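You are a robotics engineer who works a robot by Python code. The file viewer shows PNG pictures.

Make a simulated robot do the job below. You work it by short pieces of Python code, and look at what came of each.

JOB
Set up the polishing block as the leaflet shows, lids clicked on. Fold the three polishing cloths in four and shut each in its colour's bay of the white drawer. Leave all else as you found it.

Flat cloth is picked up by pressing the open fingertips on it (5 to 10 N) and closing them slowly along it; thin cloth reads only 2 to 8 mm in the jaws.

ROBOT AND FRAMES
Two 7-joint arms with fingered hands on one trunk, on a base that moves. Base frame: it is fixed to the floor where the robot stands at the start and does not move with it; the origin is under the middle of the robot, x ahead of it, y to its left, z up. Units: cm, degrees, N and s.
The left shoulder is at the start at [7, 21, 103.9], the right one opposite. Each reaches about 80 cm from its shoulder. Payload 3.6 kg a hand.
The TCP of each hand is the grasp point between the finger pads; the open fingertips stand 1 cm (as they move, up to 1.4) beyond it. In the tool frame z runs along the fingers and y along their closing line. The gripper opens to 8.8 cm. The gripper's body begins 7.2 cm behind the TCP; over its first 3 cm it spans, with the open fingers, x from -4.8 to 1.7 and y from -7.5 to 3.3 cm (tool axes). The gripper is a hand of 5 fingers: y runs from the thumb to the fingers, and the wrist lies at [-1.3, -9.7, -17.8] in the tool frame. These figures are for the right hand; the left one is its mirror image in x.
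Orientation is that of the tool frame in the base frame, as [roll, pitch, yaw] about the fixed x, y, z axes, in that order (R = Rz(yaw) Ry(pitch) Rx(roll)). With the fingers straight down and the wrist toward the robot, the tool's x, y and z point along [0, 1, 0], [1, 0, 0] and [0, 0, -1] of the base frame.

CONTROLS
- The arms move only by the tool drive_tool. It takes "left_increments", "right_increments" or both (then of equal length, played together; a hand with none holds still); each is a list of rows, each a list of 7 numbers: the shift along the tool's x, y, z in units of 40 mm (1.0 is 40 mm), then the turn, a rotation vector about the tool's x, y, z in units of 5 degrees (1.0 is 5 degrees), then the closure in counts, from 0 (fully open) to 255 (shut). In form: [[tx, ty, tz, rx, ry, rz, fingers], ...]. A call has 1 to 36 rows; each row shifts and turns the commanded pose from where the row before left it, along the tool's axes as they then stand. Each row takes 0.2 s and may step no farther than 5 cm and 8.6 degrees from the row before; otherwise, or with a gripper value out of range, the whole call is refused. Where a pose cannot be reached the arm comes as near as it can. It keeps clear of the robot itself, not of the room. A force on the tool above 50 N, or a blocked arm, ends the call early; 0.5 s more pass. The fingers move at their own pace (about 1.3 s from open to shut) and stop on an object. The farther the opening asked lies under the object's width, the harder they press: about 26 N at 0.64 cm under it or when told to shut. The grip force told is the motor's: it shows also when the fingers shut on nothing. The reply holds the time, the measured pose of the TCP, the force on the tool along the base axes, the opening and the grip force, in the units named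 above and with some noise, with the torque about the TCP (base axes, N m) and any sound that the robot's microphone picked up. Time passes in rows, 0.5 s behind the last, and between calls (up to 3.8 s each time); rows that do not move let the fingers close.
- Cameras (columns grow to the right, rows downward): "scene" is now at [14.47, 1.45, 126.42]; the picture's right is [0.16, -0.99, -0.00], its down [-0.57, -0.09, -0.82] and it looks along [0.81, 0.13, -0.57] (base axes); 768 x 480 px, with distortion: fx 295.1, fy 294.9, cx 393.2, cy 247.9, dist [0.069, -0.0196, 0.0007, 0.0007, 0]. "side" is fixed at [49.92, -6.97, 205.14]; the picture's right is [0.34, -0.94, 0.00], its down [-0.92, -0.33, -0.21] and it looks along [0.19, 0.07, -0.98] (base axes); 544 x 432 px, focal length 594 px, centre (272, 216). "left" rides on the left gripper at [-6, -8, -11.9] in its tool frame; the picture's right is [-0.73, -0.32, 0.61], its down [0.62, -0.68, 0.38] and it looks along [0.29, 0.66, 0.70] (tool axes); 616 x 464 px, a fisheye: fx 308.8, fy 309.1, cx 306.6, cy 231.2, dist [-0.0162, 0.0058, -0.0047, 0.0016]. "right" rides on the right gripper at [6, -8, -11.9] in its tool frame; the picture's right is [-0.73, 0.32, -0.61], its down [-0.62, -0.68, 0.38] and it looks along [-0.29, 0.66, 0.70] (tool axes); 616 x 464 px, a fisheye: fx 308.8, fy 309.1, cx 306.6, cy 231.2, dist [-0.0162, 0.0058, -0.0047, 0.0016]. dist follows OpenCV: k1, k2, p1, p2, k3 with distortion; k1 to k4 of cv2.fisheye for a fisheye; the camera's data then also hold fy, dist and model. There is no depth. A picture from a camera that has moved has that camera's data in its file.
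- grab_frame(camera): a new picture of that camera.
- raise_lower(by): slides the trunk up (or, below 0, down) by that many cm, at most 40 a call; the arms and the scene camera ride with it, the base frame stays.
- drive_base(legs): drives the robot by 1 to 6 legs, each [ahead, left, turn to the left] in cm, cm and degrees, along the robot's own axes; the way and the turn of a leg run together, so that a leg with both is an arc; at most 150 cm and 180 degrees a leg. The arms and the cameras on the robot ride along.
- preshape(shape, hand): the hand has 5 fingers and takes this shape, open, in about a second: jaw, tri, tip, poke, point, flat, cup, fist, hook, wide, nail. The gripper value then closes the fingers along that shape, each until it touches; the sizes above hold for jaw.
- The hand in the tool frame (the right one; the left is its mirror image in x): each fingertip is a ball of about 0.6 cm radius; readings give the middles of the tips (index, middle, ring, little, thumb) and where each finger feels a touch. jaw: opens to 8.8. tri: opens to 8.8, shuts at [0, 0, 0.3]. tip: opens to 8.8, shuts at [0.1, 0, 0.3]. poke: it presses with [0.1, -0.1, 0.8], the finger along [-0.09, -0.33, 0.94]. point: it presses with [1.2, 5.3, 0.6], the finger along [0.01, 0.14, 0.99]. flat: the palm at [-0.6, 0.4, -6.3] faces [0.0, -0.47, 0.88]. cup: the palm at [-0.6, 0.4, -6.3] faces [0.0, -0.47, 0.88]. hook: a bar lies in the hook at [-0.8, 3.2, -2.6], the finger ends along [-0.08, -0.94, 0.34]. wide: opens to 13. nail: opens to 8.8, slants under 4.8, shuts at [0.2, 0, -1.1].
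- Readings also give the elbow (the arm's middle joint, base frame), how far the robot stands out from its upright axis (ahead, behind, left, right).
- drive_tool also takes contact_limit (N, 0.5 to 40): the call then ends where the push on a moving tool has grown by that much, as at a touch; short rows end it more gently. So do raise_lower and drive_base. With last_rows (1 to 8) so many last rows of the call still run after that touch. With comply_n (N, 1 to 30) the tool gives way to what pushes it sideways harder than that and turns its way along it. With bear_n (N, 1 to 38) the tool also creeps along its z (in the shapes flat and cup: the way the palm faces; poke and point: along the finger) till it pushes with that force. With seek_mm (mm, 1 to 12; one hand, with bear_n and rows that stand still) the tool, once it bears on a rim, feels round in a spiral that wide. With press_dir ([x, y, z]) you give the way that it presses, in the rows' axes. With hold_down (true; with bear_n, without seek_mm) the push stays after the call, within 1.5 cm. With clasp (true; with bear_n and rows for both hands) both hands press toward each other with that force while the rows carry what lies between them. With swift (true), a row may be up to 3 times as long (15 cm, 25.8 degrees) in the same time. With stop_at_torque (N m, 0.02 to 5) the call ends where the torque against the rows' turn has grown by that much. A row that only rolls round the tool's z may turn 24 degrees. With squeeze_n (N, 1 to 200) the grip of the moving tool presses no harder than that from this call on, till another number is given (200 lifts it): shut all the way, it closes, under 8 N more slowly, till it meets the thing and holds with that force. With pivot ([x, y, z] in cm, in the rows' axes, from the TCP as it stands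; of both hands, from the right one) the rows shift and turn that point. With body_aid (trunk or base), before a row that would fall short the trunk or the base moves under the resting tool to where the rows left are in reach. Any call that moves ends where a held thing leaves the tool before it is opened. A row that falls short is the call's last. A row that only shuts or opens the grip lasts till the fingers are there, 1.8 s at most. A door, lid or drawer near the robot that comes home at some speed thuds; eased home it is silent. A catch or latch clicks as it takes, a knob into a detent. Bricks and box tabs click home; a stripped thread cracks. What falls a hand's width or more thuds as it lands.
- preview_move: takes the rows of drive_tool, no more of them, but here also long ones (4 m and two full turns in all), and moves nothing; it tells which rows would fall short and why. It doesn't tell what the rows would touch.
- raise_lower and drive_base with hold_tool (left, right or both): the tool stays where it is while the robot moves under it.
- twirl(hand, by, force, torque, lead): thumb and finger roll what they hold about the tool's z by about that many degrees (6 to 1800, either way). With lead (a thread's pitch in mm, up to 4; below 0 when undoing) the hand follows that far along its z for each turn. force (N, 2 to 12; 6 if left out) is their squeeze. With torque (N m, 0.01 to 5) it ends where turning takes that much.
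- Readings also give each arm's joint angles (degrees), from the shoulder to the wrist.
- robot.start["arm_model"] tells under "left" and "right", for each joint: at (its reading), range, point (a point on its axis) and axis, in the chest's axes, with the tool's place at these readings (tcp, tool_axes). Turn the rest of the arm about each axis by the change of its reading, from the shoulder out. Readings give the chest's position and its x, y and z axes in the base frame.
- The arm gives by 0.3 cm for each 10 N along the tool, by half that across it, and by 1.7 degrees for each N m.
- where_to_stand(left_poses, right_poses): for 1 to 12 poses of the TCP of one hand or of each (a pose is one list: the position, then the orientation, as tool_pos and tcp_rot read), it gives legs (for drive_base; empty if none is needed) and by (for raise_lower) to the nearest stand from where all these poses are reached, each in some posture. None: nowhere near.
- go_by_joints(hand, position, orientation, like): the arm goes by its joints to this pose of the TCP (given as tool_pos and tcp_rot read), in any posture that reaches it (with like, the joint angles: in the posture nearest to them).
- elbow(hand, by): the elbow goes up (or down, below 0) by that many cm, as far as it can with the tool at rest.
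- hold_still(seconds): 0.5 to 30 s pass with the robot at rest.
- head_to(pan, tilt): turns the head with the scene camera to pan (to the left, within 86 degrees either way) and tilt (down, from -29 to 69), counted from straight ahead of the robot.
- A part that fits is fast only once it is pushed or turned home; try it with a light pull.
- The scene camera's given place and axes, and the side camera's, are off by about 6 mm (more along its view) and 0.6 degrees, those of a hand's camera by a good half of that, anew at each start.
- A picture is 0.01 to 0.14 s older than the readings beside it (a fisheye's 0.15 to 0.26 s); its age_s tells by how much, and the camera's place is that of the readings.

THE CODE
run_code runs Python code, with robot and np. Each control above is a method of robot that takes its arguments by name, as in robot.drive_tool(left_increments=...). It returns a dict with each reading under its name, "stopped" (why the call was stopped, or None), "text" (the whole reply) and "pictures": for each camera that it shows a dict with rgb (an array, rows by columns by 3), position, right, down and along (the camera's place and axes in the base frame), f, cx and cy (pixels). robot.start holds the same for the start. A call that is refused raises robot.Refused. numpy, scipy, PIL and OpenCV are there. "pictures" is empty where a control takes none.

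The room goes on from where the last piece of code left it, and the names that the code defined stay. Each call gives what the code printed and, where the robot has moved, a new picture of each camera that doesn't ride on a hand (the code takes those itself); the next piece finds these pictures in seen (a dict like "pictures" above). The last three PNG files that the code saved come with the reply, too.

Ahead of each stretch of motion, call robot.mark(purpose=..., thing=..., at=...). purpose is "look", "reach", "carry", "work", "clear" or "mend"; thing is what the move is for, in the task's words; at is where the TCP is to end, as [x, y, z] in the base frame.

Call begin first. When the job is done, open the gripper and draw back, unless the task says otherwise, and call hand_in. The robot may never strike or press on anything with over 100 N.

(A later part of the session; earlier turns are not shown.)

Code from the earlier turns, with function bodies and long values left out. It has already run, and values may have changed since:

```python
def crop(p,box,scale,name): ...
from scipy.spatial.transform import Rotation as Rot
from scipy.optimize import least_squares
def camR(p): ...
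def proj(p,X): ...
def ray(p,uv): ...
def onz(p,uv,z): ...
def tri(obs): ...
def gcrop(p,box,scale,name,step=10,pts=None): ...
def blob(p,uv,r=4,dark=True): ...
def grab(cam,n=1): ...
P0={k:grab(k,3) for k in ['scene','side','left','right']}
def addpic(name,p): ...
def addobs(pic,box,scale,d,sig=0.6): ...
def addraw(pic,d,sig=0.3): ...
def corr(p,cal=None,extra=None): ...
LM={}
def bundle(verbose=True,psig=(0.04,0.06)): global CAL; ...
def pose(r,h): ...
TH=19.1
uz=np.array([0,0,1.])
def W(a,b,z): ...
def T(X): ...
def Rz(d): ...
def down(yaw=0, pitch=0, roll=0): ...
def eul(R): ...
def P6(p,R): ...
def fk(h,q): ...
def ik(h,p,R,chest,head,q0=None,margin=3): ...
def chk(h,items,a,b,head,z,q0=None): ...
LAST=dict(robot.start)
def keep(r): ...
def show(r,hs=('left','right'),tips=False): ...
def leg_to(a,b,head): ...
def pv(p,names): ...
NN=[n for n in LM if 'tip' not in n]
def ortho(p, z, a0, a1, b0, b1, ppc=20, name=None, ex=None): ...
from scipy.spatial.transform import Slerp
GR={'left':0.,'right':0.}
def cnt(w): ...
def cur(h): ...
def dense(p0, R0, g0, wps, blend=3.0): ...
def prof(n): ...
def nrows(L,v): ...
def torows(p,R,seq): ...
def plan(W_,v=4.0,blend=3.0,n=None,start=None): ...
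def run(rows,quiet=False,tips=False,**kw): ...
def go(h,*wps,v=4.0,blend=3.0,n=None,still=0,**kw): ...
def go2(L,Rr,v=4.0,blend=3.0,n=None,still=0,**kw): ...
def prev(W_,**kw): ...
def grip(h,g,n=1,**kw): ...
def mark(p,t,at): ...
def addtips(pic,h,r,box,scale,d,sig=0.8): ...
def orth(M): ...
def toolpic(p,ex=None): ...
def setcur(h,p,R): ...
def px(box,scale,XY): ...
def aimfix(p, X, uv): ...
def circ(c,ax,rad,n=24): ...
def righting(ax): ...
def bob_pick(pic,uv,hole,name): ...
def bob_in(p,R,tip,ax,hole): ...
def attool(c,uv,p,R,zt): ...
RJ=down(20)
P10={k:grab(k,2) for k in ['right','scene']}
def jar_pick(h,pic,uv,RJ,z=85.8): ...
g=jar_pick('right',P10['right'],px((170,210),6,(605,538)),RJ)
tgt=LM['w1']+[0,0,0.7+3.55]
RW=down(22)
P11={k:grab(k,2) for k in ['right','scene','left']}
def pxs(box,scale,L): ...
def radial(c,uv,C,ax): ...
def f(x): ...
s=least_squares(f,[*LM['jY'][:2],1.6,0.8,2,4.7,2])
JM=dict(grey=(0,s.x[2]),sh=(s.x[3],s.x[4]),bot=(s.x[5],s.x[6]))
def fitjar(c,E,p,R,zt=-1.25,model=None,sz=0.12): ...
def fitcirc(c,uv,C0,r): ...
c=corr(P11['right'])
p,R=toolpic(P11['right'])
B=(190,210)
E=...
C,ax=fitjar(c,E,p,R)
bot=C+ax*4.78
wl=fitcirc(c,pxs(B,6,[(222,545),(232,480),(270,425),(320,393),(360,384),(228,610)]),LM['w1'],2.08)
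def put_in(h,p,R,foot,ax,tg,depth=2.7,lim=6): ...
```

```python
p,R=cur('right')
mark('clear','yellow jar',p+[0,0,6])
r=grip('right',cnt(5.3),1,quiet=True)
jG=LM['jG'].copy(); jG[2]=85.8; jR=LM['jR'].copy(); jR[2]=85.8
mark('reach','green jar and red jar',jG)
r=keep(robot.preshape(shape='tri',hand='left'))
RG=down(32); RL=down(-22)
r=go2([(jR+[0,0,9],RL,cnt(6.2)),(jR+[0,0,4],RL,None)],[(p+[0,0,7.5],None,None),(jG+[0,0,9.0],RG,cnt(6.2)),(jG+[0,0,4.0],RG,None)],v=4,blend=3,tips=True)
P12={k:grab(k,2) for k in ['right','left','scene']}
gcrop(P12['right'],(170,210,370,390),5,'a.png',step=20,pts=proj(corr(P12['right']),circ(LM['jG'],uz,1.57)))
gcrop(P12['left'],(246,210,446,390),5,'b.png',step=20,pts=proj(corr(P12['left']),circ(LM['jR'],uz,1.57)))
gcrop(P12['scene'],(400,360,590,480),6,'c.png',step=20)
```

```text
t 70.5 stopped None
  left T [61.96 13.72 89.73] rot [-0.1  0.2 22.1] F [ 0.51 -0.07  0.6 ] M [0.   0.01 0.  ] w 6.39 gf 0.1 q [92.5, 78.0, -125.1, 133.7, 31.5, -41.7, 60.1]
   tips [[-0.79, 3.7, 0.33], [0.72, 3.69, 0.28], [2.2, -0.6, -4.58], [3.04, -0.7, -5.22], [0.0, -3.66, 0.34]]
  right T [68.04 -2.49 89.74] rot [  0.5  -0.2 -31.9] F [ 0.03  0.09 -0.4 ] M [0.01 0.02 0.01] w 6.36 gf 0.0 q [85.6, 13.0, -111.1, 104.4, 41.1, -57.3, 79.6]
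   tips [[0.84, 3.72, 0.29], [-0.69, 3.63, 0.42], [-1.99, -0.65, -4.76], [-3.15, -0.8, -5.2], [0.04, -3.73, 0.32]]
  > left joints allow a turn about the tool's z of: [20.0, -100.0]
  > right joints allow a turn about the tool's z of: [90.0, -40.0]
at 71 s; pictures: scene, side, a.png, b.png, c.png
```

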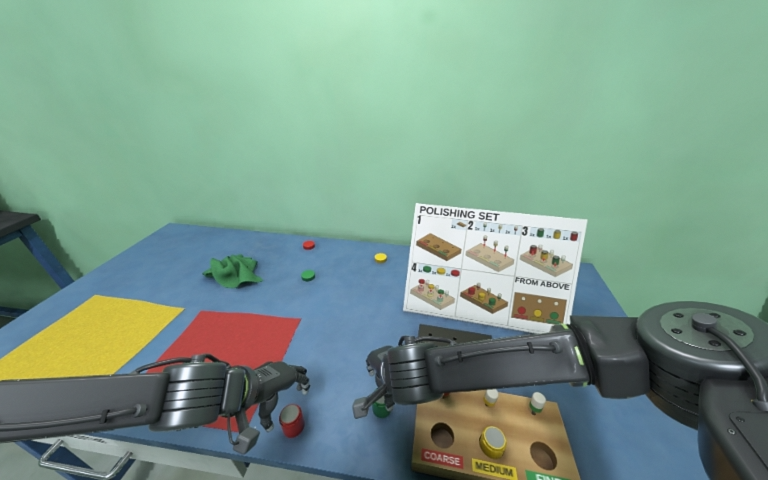

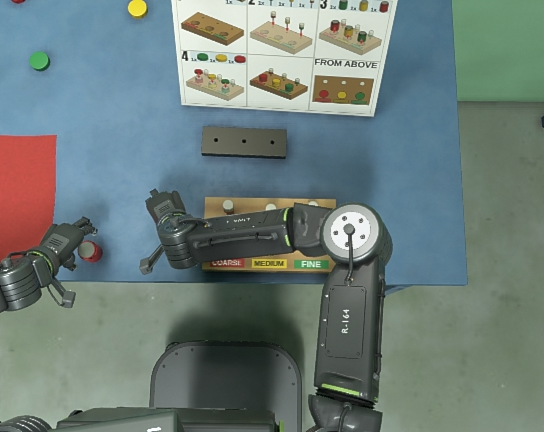

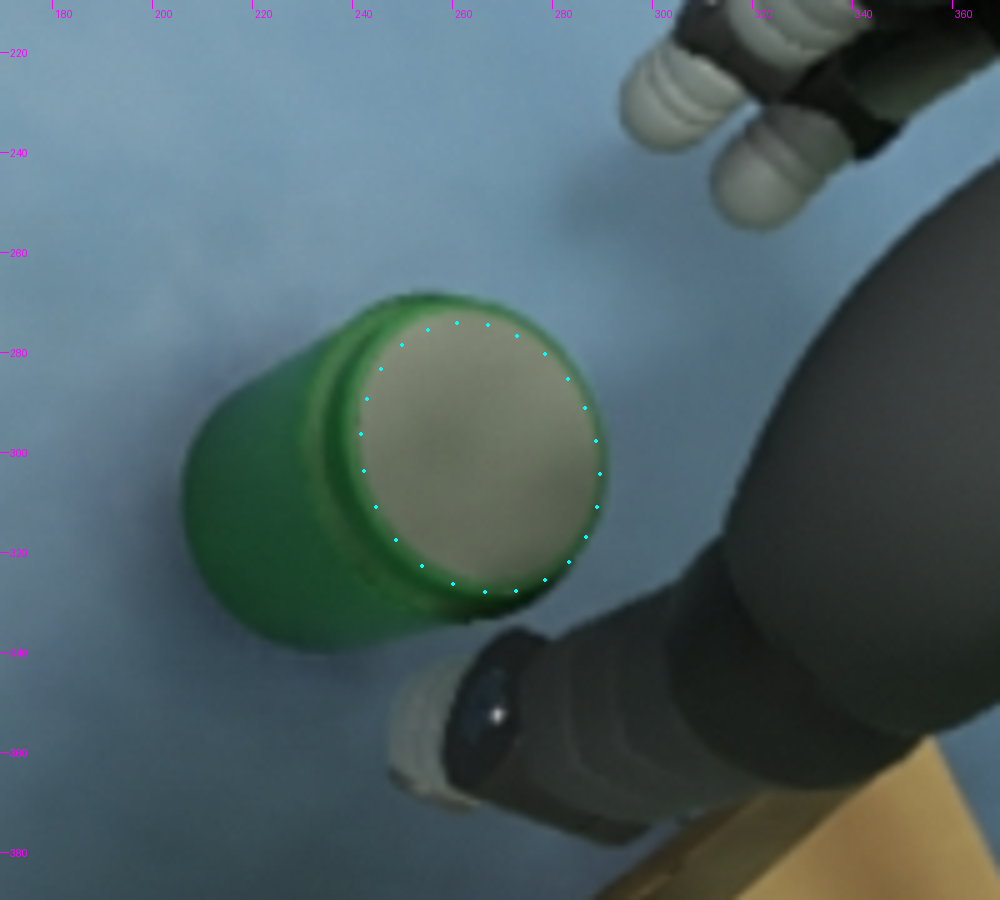

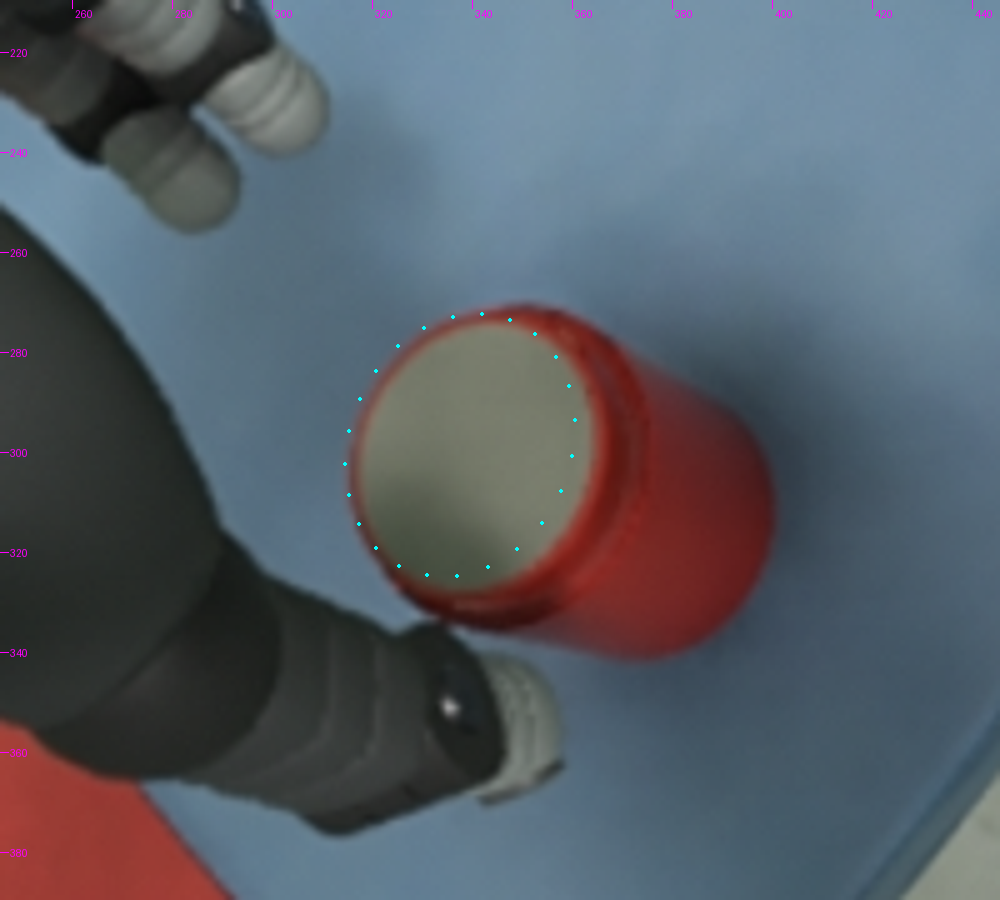

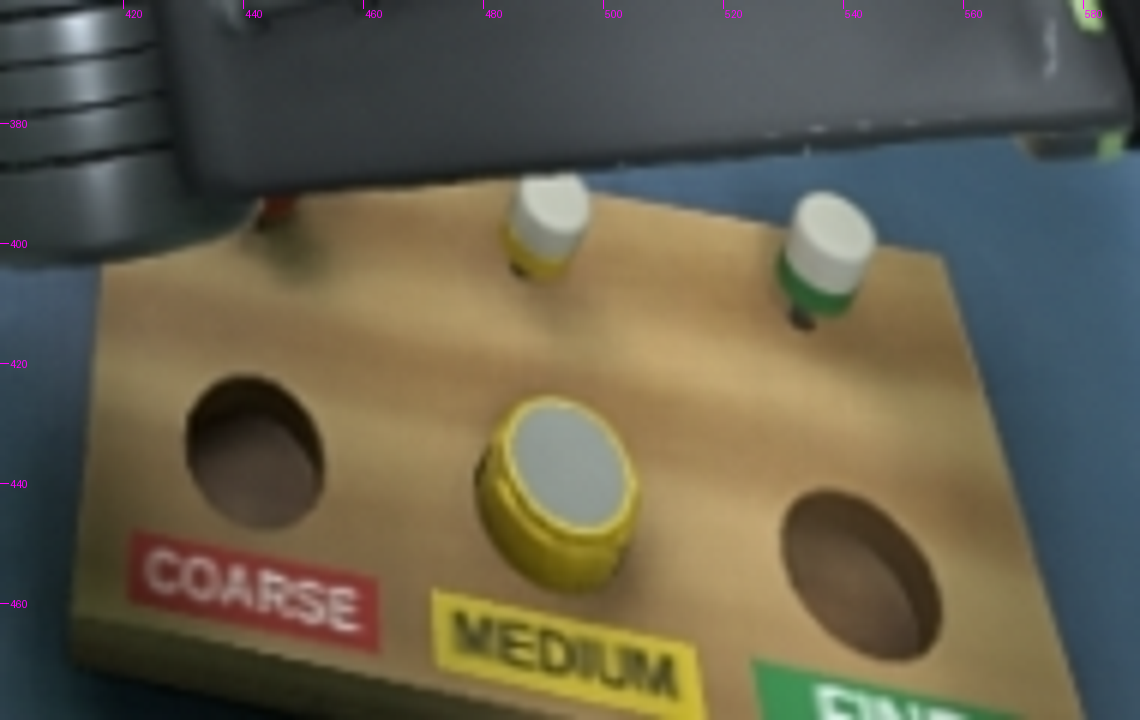

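```python
gR=jar_pick('right',P12['right'],px((170,210),5,(476,449)),RG)+RG@np.array([0,0.15,0])
gL=jar_pick('left',P12['left'],px((246,210),5,(476,456)),RL)+RL@np.array([0,0.15,0])
go2([(gL,RL,None)],[(gR,RG,None)],v=2.0)
r=run({'left':[[0.]*6+[255.]],'right':[[0.]*6+[255.]]},squeeze_n=12,tips=True)
RW=down(20); RWL=down(-30)
tR=LM['w2']+[0,0,0.7+3.5]+RW@np.array([0.1,0.4,0]); tL=LM['w0']+[0,0,0.7+3.5]+RWL@np.array([-0.1,0.4,0])
mark('carry','green jar and red jar',LM['w2']+[0,0,1.4])
r=go2([(gL+[0,0,8.2],None,None),(np.array([tL[0],tL[1],94.0]),RWL,None),(tL,RWL,None)],[(gR+[0,0,9.0]+W(-4.5,0,0),None,None),(np.array([tR[0],tR[1],94.8]),RW,None),(tR,RW,None)],v=3.5,blend=3.5,tips=True)
P13={k:grab(k,2) for k in ['right','scene','left']}
gcrop(P13['right'],(190,210,370,380),6,'a.png',step=20,pts=proj(corr(P13['right']),circ(LM['w2'],uz,2.08)))
gcrop(P13['left'],(236,210,416,380),6,'b.png',step=20,pts=proj(corr(P13['left']),circ(LM['w0'],uz,2.08)))
```

```text
top [67.89 -2.44 87.03] tool [68.06 -2.46 89.76]
top [61.8  13.52 87.03] tool [61.84 13.56 89.89]
t 71.9 stopped None
  left T [61.85 13.58 85.73] rot [-0.2  0.2 22.1] F [-0.13 -0.06  0.6 ] M [ 0.01 -0.01 -0.01] w 6.39 gf 0.0 q [81.4, 74.7, -121.3, 128.9, 21.5, -38.9, 66.7]
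  right T [67.77 -2.38 85.84] rot [  0.    0.1 -32.4] F [-0.33 -1.26 -0.3 ] M [0.   0.   0.02] w 6.36 gf 0.1 q [80.3, 12.1, -112.8, 100.8, 35.0, -55.0, 80.6]
  > left joints allow a turn about the tool's z of: [20.0, -100.0]
  > right joints allow a turn about the tool's z of: [90.0, -40.0]
t 74.3 stopped None
  left T [61.85 13.6  85.7 ] rot [-0.1  0.2 22.1] F [0.1  0.28 1.1 ] M [-0.01  0.01  0.03] w 3.1 gf 12.1 q [81.3, 74.7, -121.3, 128.9, 21.5, -39.0, 66.7]
   tips [[-0.83, 1.66, 0.33], [0.71, 1.89, 0.29], [2.13, -0.61, -5.17], [3.07, -0.65, -5.62], [0.05, -2.72, 0.18]]
  right T [67.79 -2.38 85.85] rot [  0.   -0.  -32.4] F [0.7  0.18 0.6 ] M [-0.04 -0.01  0.  ] w 3.2 gf 10.3 q [80.3, 12.2, -112.8, 100.8, 35.0, -55.0, 80.7]
   tips [[0.67, 1.75, 0.22], [-0.77, 1.84, 0.39], [-2.04, -0.64, -5.17], [-3.04, -0.58, -5.72], [-0.04, -2.78, 0.25]]
  > left_mean force: [0.16, 0.11, -0.09]
  > left_touch: [[-0.59, 1.39, 0.33], [0.6, 1.44, 0.3], -, -, [0.1, -2.45, 0.34]]
  > right_mean force: [-0.13, 0.04, -0.03]
  > right_touch: [[0.61, 1.38, 0.29], [-0.61, 1.55, 0.31], -, -, [0.03, -2.47, 0.14]]
  > left joints allow a turn about the tool's z of: [20.0, -100.0]
  > right joints allow a turn about the tool's z of: [90.0, -40.0]
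t 78.7 stopped None
  left T [ 63.83 -14.6   89.96] rot [ 0.4  0.1 30.2] F [ 0.28 -0.41 -0.6 ] M [-0.01  0.    0.  ] w 3.06 gf 12.2 q [82.3, 21.8, -109.5, 118.2, 34.3, -65.5, 83.9]
   tips [[-0.83, 1.66, 0.33], [0.71, 1.89, 0.29], [2.11, -0.55, -5.37], [3.15, -0.48, -5.8], [-0.09, -2.78, 0.17]]
  right T [ 63.55 -31.14  89.29] rot [ -0.1   0.4 -19.9] F [ 0.   0.  -0.7] M [ 0.04 -0.   -0.01] w 3.0 gf 11.8 q [90.0, 67.0, -123.1, 131.3, 27.6, -46.4, 72.0]
   tips [[0.78, 1.64, 0.28], [-0.72, 1.83, 0.23], [-2.15, -0.4, -5.52], [-3.07, -0.36, -5.89], [0.09, -2.72, 0.28]]
  > left_touch: [[-0.76, 1.4, 0.27], [0.54, 1.54, 0.29], -, -, [-0.06, -2.37, 0.29]]
  > right_touch: [[0.57, 1.41, 0.31], [-0.63, 1.44, 0.29], -, -, [-0.06, -2.39, 0.33]]
  > left joints allow a turn about the tool's z of: [50.0, -110.0]
  > right joints allow a turn about the tool's z of: [100.0, -30.0]
at 79 s; pictures: scene, side, a.png, b.png
```

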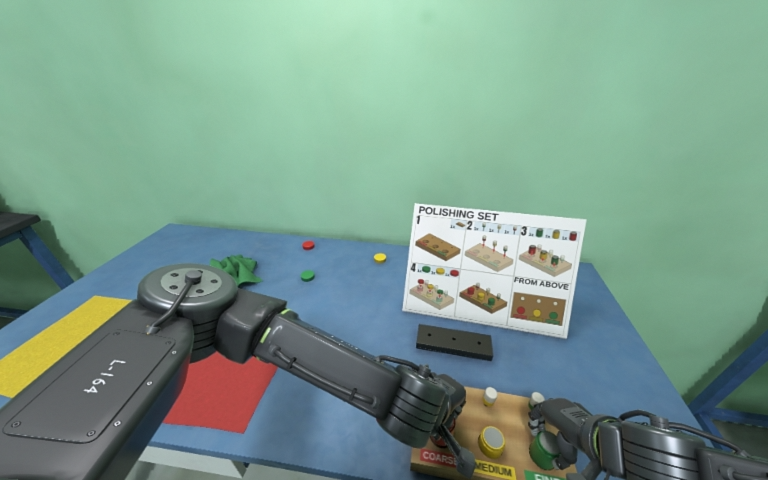

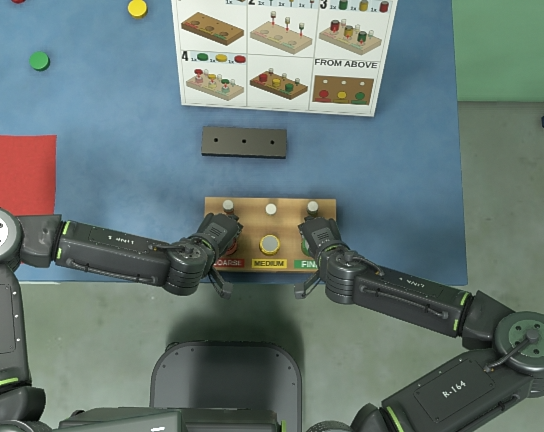

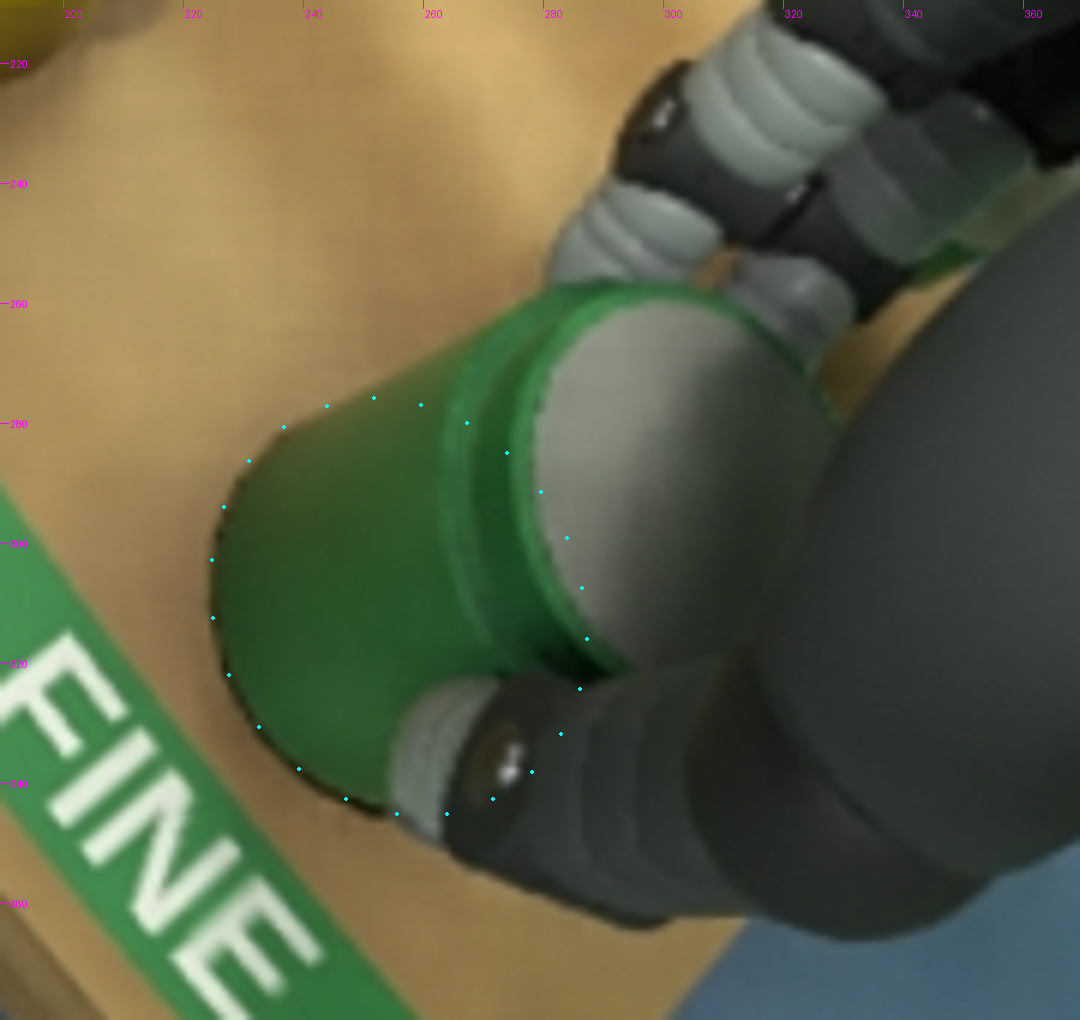

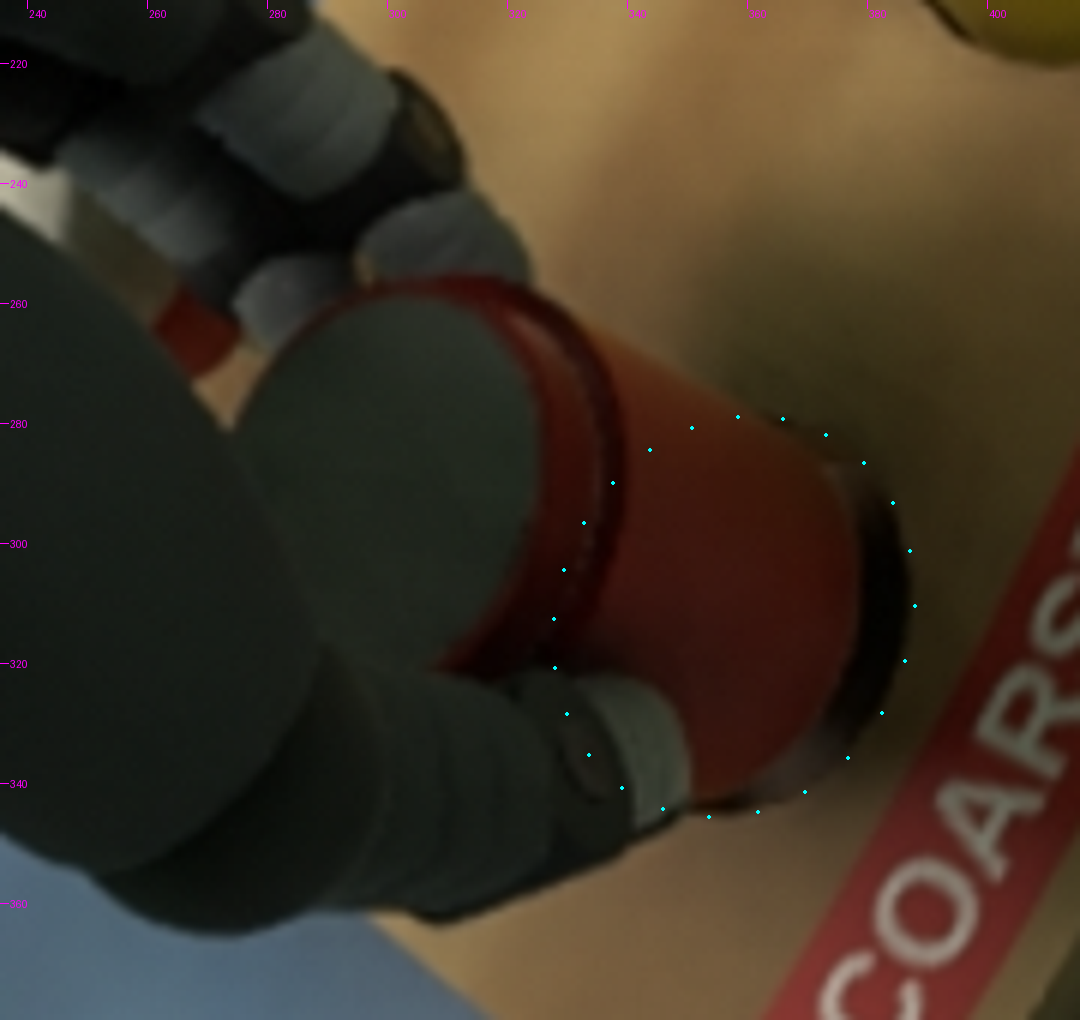

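```python
FIT={}
c=corr(P13['right']); p,R=toolpic(P13['right']); B=(190,210)
E=dict(grey=pxs(B,6,[(533,470),(545,390),(590,325),(660,298),(740,320),(800,375),(548,560),(590,630),(625,665)]),sh=pxs(B,6,[(440,490),(452,390),(485,335),(452,580),(490,650)]),bot=pxs(B,6,[(217,590),(225,520),(255,465),(290,430),(228,670),(262,735),(320,785),(380,805)]))
C,ax=fitjar(c,E,p,R,-1.25); bot=C+ax*4.78
wl=fitcirc(c,pxs(B,6,[(210,590),(220,510),(222,670),(260,745),(320,797),(375,815)]),LM['w2'],2.08)
print('tool',T(p),'bottom',T(bot),'axis',T(ax),'well',T(wl),T(LM['w2'])); FIT['right']=(p,R,bot,ax,wl)
c=corr(P13['left']); p,R=toolpic(P13['left']); B=(236,210)
E=dict(grey=pxs(B,6,[(540,440),(525,365),(480,315),(410,296),(330,315),(262,375),(530,530),(490,615),(445,660)]),sh=pxs(B,6,[(626,450),(612,360),(570,305),(618,540),(590,615)]),bot=pxs(B,6,[(860,570),(848,500),(815,455),(852,650),(820,720),(765,775),(700,797)]))
C,ax=fitjar(c,E,p,R,-1.35); bot=C+ax*4.78
wl=fitcirc(c,pxs(B,6,[(910,590),(895,515),(860,460),(900,665),(870,725),(815,780),(740,812),(690,815)]),LM['w0'],2.08)
print('tool',T(p),'bottom',T(bot),'axis',T(ax),'well',T(wl),T(LM['w0'])); FIT['left']=(p,R,bot,ax,wl)
pts=np.vstack([circ(wl,uz,2.08)]+[circ(C+ax*JM[k][0],ax,JM[k][1],36) for k in JM])
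im=dict(P13['left']); im['rgb']=(255*(im['rgb']/255.)**0.6).astype(np.uint8)
gcrop(im,(236,210,416,380),6,'a.png',step=20,pts=proj(c,pts))
gcrop(P13['right'],(60,60,240,240),5,'b.png',step=20,pts=proj(corr(P13['right']),pts))
```

```text
in hand [-0.01 -0.76 -1.37  0.02  0.01] rms 0.8016377358913286
tool [ 63.71 -31.02  89.16] bottom [ 63.01 -31.17  85.75] axis [ 0.    0.02 -1.  ] well [ 63.17 -31.3   85.61] [ 63.25 -31.27  85.61]
in hand [-0.1  -0.65 -1.51  0.    0.01] rms 0.888590057841239
tool [ 63.87 -14.6   90.01] bottom [ 63.26 -14.36  86.74] axis [-0.  0. -1.] well [ 63.48 -14.37  85.6 ] [ 63.43 -14.37  85.6 ]
at 79 s; pictures: a.png, b.png
```

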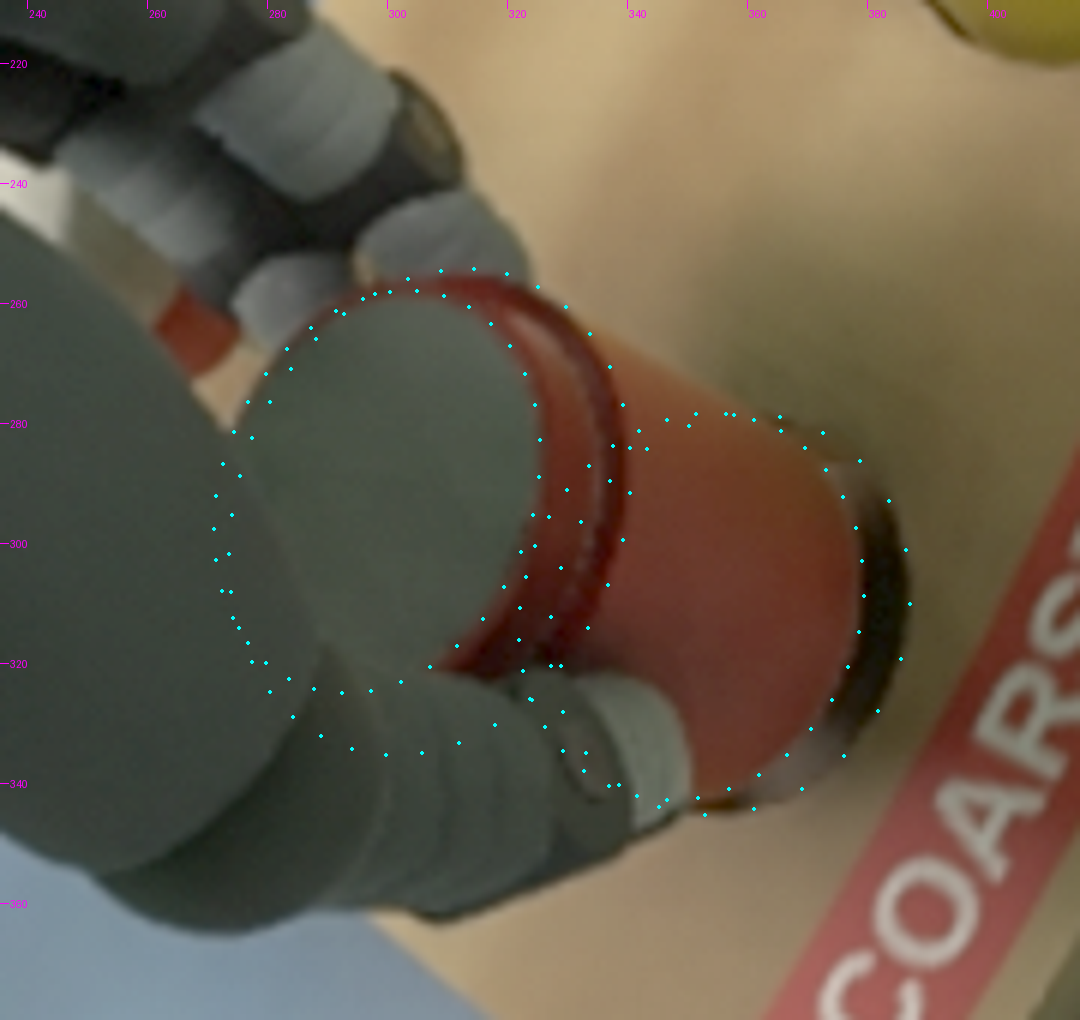

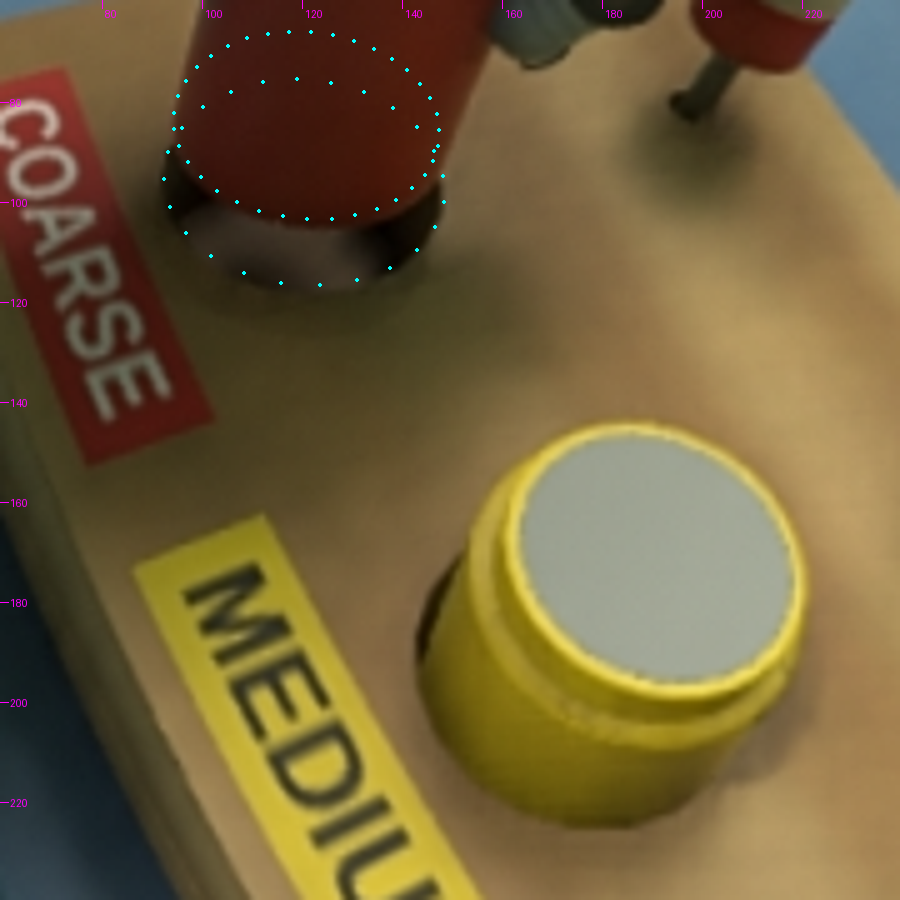

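```python
p,R,bot,ax,wl=FIT['right']
fT=R.T@(bot-p); d=wl-bot; d[2]=0; d*=0.85
seq=[(p+d+[0,0,0.05],R,255),(p+d,R,255)]+[(p+d-[0,0,z],R,255) for z in (0.2,0.5,0.9,1.4,1.9,2.3,2.6,2.9)]
r=run({'right':torows(p,R,seq)},contact_limit=6); print('foot',(cur('right')[0]+cur('right')[1]@fT)[2])
p,R,bot,ax,wl=FIT['left']; bot=bot+R@np.array([0.05,0.07,0.15])
mark('carry','red jar',LM['w0']+[0,0,1.4])
z=put_in('left',p,R,bot,-uz,wl)
```

```text
t 81.6 stopped stopped in row 10 (right hand): the force on the tool changed by as much as was asked; the commanded pose now lies on the row's line, as far along as the tool got
  right T [ 63.88 -31.1   86.97] rot [ -0.1   0.4 -19.9] F [-0.4   0.99  0.5 ] M [-0.03  0.06 -0.01] w 3.04 gf 12.0 q [85.6, 65.8, -122.5, 128.5, 23.2, -44.7, 74.2]
  > left_touch: [[-0.57, 1.36, 0.29], [0.59, 1.48, 0.38], -, -, [-0.05, -2.35, 0.05]]
  > right_touch: [[0.68, 1.42, 0.26], [-0.62, 1.52, 0.28], -, -, [0.07, -2.45, 0.3]]
  > right joints allow a turn about the tool's z of: [40.0, -30.0]
  > stopped in row 10 (right hand): the force on the tool changed by as much as was asked; the commanded pose now lies on the row's line, as far along as the tool got
foot 83.56224333610658
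t 84.6 stopped stopped in row 11 (left hand): the force on the tool changed by as much as was asked; the commanded pose now lies on the row's line, as far along as the tool got
  left T [ 63.83 -14.63  86.87] rot [ 0.4  0.1 30.2] F [-0.59 -1.38  0.8 ] M [ 0.01 -0.03  0.02] w 3.03 gf 12.1 q [78.0, 21.1, -110.9, 114.6, 29.9, -63.6, 84.0]
  > left_touch: [[-0.59, 1.32, 0.3], [0.51, 1.4, 0.28], -, -, [-0.09, -2.53, 0.26]]
  > right_touch: [[0.75, 1.41, 0.34], [-0.65, 1.55, 0.23], -, -, [0.0, -2.42, 0.25]]
  > left joints allow a turn about the tool's z of: [50.0, -120.0]
  > stopped in row 11 (left hand): the force on the tool changed by as much as was asked; the commanded pose now lies on the row's line, as far along as the tool got
foot z 83.45007335572748
at 85 s; pictures: scene, side
```

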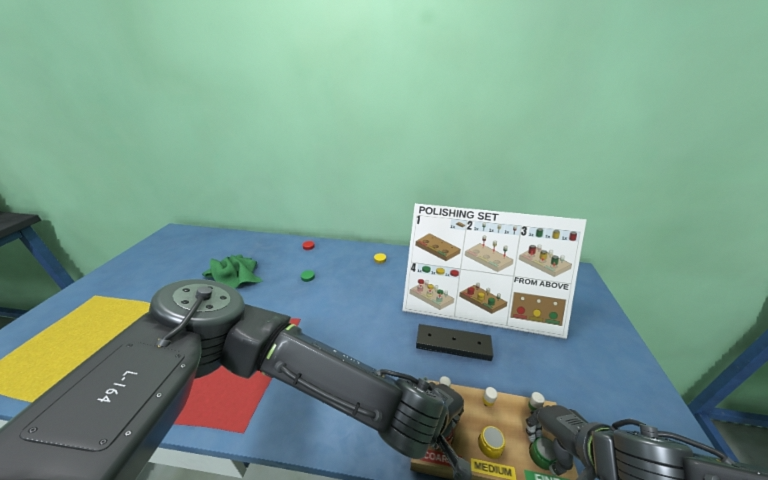

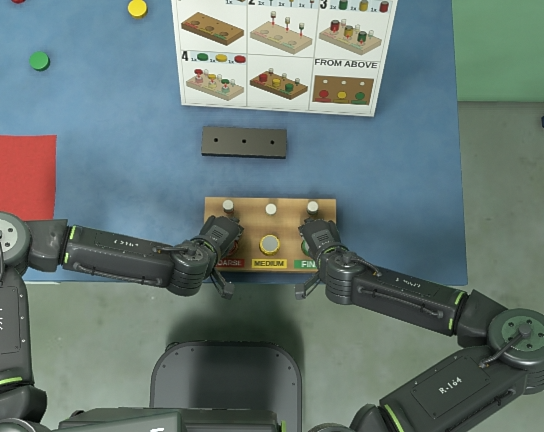

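```python
sd=corr(P0['side'])
for z in (120,126,132): print(z,T(onz(sd,[(90,409),(260,410),(155,430)],z)))
print('base',T(onz(sd,[(152,400),(301,400),(225,341)],25)))
def radial_yaw(a,b,head,X,h='left'):
    s=np.array([a,b])+Rz(head)[:2,:2]@np.array([6.8,21 if h=='left' else -21]); d=T(X)[:2]-s; return np.degrees(np.arctan2(d[1],d[0]))
for (a,b,hd,z) in [(32,8,-40,112),(34,8,-40,112),(35,8,-45,112),(35,10,-45,108),(36,8,-45,116),(36,10,-55,112)]:
    it=[(n,np.array([*LM[n][:2],83.35]),down(radial_yaw(a,b,hd,LM[n])-5)) for n in ['lR','lY','lG']]+[(n,np.array([*LM[n][:2],89]),down(radial_yaw(a,b,hd,LM[n])-10)) for n in ['w0','w1','w2']]
    print((a,b,hd,z),chk('left',it,a,b,hd,z,q0=LAST['left_joint angles']),[round(radial_yaw(a,b,hd,LM[n])) for n in ['lR','lY','lG','w0','w1','w2']])
```

```text
120 [[ 35.44   1.17 120.  ]
 [ 35.46 -21.88 120.  ]
 [ 32.79  -7.77 120.  ]]
126 [[ 36.12  -0.57 126.  ]
 [ 36.14 -21.97 126.  ]
 [ 33.66  -8.86 126.  ]]
132 [[ 36.8   -2.3  132.  ]
 [ 36.81 -22.06 132.  ]
 [ 34.53  -9.96 132.  ]]
base [[ 27.33  10.88  25.  ]
 [ 27.61 -32.26  25.  ]
 [ 44.18  -9.87  25.  ]]
(32, 8, -40, 112) lR:e2.3 m9(j4) elz106 | lY:e0.0 m28(j6) elz103 | lG:e0.0 m40(j6) elz113 | w0:e0.0 m3(j6) elz102 | w1:e0.0 m3(j6) elz100 | w2:e0.0 m3(j6) elz98 [12, -11, 9, -70, -73, -76]
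(34, 8, -40, 112) lR:e0.6 m9(j4) elz106 | lY:e0.0 m23(j6) elz101 | lG:e0.0 m41(j6) elz115 | w0:e0.0 m3(j6) elz102 | w1:e0.0 m3(j6) elz100 | w2:e0.0 m3(j6) elz98 [12, -11, 9, -73, -76, -78]
(35, 8, -45, 112) lR:e0.0 m28(j4) elz105 | lY:e0.0 m22(j6) elz101 | lG:e0.0 m40(j2) elz118 | w0:e0.4 m3(j4) elz102 | w1:e0.0 m3(j6) elz100 | w2:e0.0 m3(j6) elz98 [14, -10, 11, -75, -78, -80]
(35, 10, -45, 108) lR:e0.0 m26(j6) elz102 | lY:e0.0 m21(j6) elz100 | lG:e0.0 m38(j2) elz115 | w0:e0.0 m3(j6) elz102 | w1:e0.0 m3(j6) elz100 | w2:e0.0 m3(j6) elz98 [12, -12, 9, -76, -79, -80]
(36, 8, -45, 116) lR:e0.0 m29(j4) elz107 | lY:e0.0 m32(j6) elz106 | lG:e0.0 m44(j2) elz121 | w0:e0.0 m3(j6) elz102 | w1:e0.0 m3(j6) elz100 | w2:e0.0 m3(j6) elz98 [14, -10, 11, -77, -79, -81]
(36, 10, -55, 112) lR:e0.0 m44(j4) elz112 | lY:e0.0 m26(j6) elz104 | lG:e0.0 m29(j2) elz120 | w0:e2.2 m3(j4) elz102 | w1:e0.0 m3(j6) elz101 | w2:e0.0 m3(j6) elz99 [16, -9, 14, -78, -81, -83]
at 85 s; pictures: none, as the robot has not moved
```

```python
for (a,b,hd,z) in [(36,11,-45,121.7),(37,12,-45,121.7),(36,12,-50,121.7),(36,12,-45,118)]:
    it=[(n,np.array([*LM[n][:2],83.3]),down(radial_yaw(a,b,hd,LM[n])-5)) for n in ['lR','lY','lG']]+[(n,np.array([*LM[n][:2],89]),down(radial_yaw(a,b,hd,LM[n])-15)) for n in ['w0','w1','w2']]
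    print((a,b,hd,z),chk('left',it,a,b,hd,z,q0=LAST['left_joint angles']))
w=robot.where_to_stand(left_poses=[P6(p,R) for n,p,R in it]); print(w['text'])
```

```text
(36, 11, -45, 121.7) lR:e0.2 m9(j4) elz111 | lY:e0.0 m38(j6) elz108 | lG:e0.0 m48(j6) elz122 | w0:e0.0 m9(j6) elz101 | w1:e0.0 m10(j6) elz101 | w2:e0.0 m13(j6) elz101
(37, 12, -45, 121.7) lR:e0.0 m29(j4) elz111 | lY:e0.0 m37(j6) elz108 | lG:e0.0 m46(j4) elz122 | w0:e0.0 m6(j6) elz100 | w1:e0.0 m8(j6) elz100 | w2:e0.0 m13(j6) elz102
(36, 12, -50, 121.7) lR:e0.0 m22(j4) elz111 | lY:e0.0 m37(j6) elz108 | lG:e0.0 m47(j4) elz124 | w0:e0.0 m6(j6) elz100 | w1:e0.0 m14(j6) elz103 | w2:e0.0 m13(j6) elz102
(36, 12, -45, 118) lR:e0.0 m32(j4) elz107 | lY:e0.0 m30(j6) elz104 | lG:e0.0 m44(j4) elz120 | w0:e0.0 m3(j6) elz98 | w1:e0.0 m3(j6) elz97 | w2:e0.0 m9(j6) elz100
legs: [[22.5, 22.5, 0.0], [0.0, 0.0, -30.0]]
by: -20.0
at 85 s; pictures: scene, side
```

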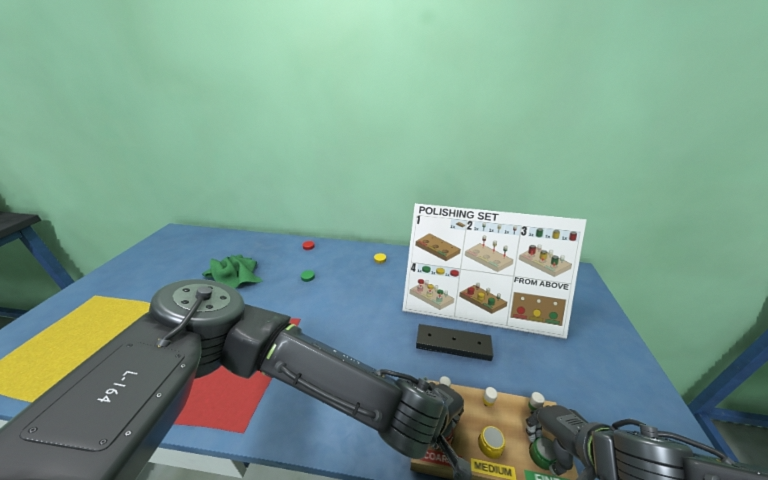

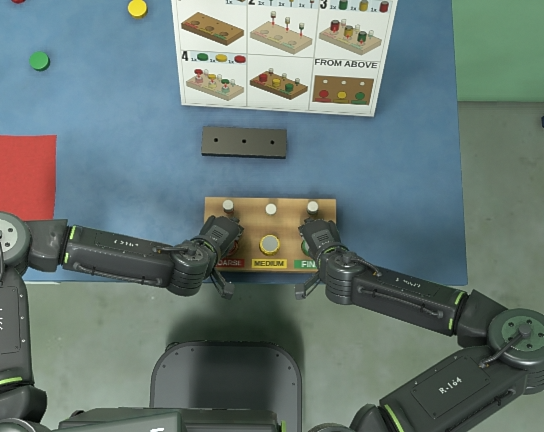

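```python
def C2W(x,y,z):
    X,Y,hd=LAST['robot x, y, heading']; return np.array([X,Y,0])+Rz(hd)@np.array([x,y,z])
def relyaw(y): return y+LAST['robot x, y, heading'][2]-TH
pL,RL_=cur('left'); pR,RR_=cur('right')
mark('clear','green jar and red jar',pR+[0,0,8])
r=run({'left':[[0.]*6+[cnt(5.6)]],'right':[[0.]*6+[cnt(5.6)]]},quiet=True)
wl_=[(pL+[0,0,8],None,None),(C2W(42,32,99),down(relyaw(15)),cnt(6.4))]; wr_=[(pR+[0,0,8],None,None),(C2W(37,-28,100),down(relyaw(34)),None)]
prev({'left':wl_,'right':wr_})
r=go2(wl_,wr_,v=4.5,blend=4)
mark('reach','green lid',LM['lG'])
lg=leg_to(37,12,-46); print(lg)
r=keep(robot.drive_base(legs=[lg])); show(r); print(T(r['robot x, y, heading']),r['robot x, y, heading'][2]-TH,r['stands out'])
```

```text
every row is in reach
left fingertips at the last pose, as now bent (base frame): [[57.1, 42.2, 98.5], [56.2, 43.4, 98.4], [52.2, 42.4, 103.5], [51.6, 43.2, 104.1], [50.9, 39.0, 98.5]]
right fingertips at the last pose, as now bent (base frame): [[69.7, -14.4, 99.7], [70.8, -15.3, 99.7], [69.4, -19.3, 105.0], [70.2, -20.0, 105.4], [66.0, -20.3, 99.8]]
t 90.0 stopped None
  left T [64.51 21.09 98.73] rot [  0.1  -0.  -14.3] F [-0.73 -0.28  0.7 ] M [ 0.    0.   -0.01] w 6.5 gf 0.2 q [93.0, 85.0, -104.7, 136.1, 45.6, -69.3, 75.6]
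  right T [ 58.74 -38.79 100.13] rot [ -0.1  -0.1 -33.2] F [-0.63  0.64  0.1 ] M [ 0.01  0.02 -0.01] w 5.77 gf 0.1 q [107.5, 97.7, -115.3, 139.0, 75.7, -50.0, 11.1]
  > left joints allow a turn about the tool's z of: [150.0, -10.0]
  > right joints allow a turn about the tool's z of: [10.0, -120.0]
[5.026811767051965, 27.291941369831765, -45.5]
t 92.6 stopped None
  left T [88.97  2.97 98.79] rot [ 0.   0.2 31.6] F [-0.23 -0.35  0.9 ] M [ 0.01  0.02 -0.02] w 6.5 gf 0.1 q [93.0, 85.0, -104.7, 136.1, 45.6, -69.3, 75.6]
  right T [ 41.9  -34.34 100.1 ] rot [-0.1 -0.1 12.7] F [ 0.24 -0.83 -0.1 ] M [0.04 0.02 0.01] w 5.77 gf 0.0 q [107.5, 97.8, -115.2, 139.1, 75.7, -50.0, 11.1]
[ 36.83  11.67 -27.  ] -46.1 [48.2, 26.7, 57.9, 58.7]
at 93 s; pictures: scene, side
```

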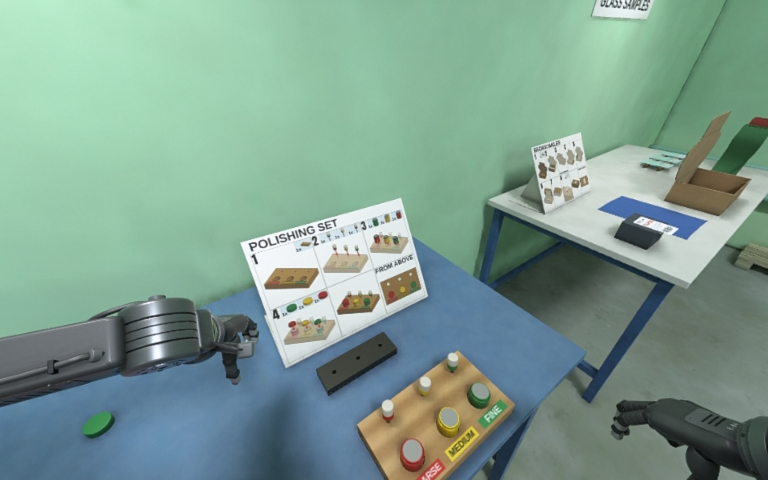

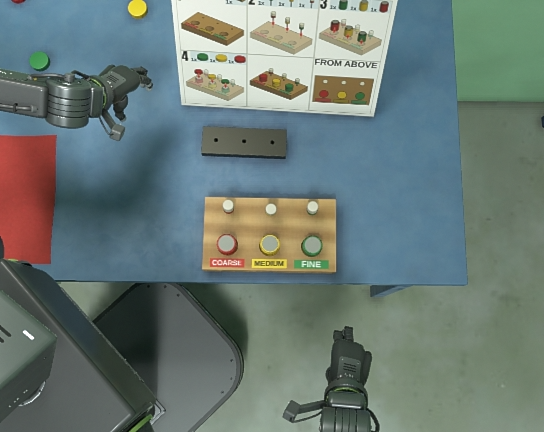

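```python
RLY=down(-10)
lY=np.array([*LM['lY'][:2],83.35])
wp=[(lY+W(-5,0,8),RLY,cnt(6.6)),(lY+[0,0,3.5],RLY,None)]
prev({'left':wp+[(lY,None,None)]})
mark('reach','yellow lid',lY)
r=go('left',*wp,v=4.5,blend=4,tips=True)
P14={k:grab(k,2) for k in ['left','right']}
gcrop(P14['left'],(246,210,446,390),6,'a.png',step=20,pts=proj(corr(P14['left']),circ(LM['lY'],uz,2.1)))
gcrop(P14['right'],(60,60,360,300),4,'b.png',step=20,pts=pv(P14['right'],NN))
```

```text
every row is in reach
left fingertips at the last pose, as now bent (base frame): [[112.1, 45.0, 83.0], [111.9, 46.3, 82.8], [107.4, 47.1, 87.8], [107.2, 47.9, 88.4], [104.6, 44.5, 83.0]]
t 95.1 stopped None
  left T [117.4    7.08  86.66] rot [ 0.2  0.  10.2] F [-0.8   1.65  0.8 ] M [ 0.01  0.04 -0.04] w 6.7 gf 0.1 q [77.5, 59.7, -106.5, 57.8, 66.3, -36.1, 55.3]
   tips [[-0.64, 3.8, 0.35], [0.79, 3.78, 0.36], [2.14, -0.6, -4.65], [2.98, -0.74, -5.23], [0.01, -3.86, 0.23]]
  > left joints allow a turn about the tool's z of: [10.0, -60.0]
at 95 s; pictures: scene, side, a.png, b.png
```

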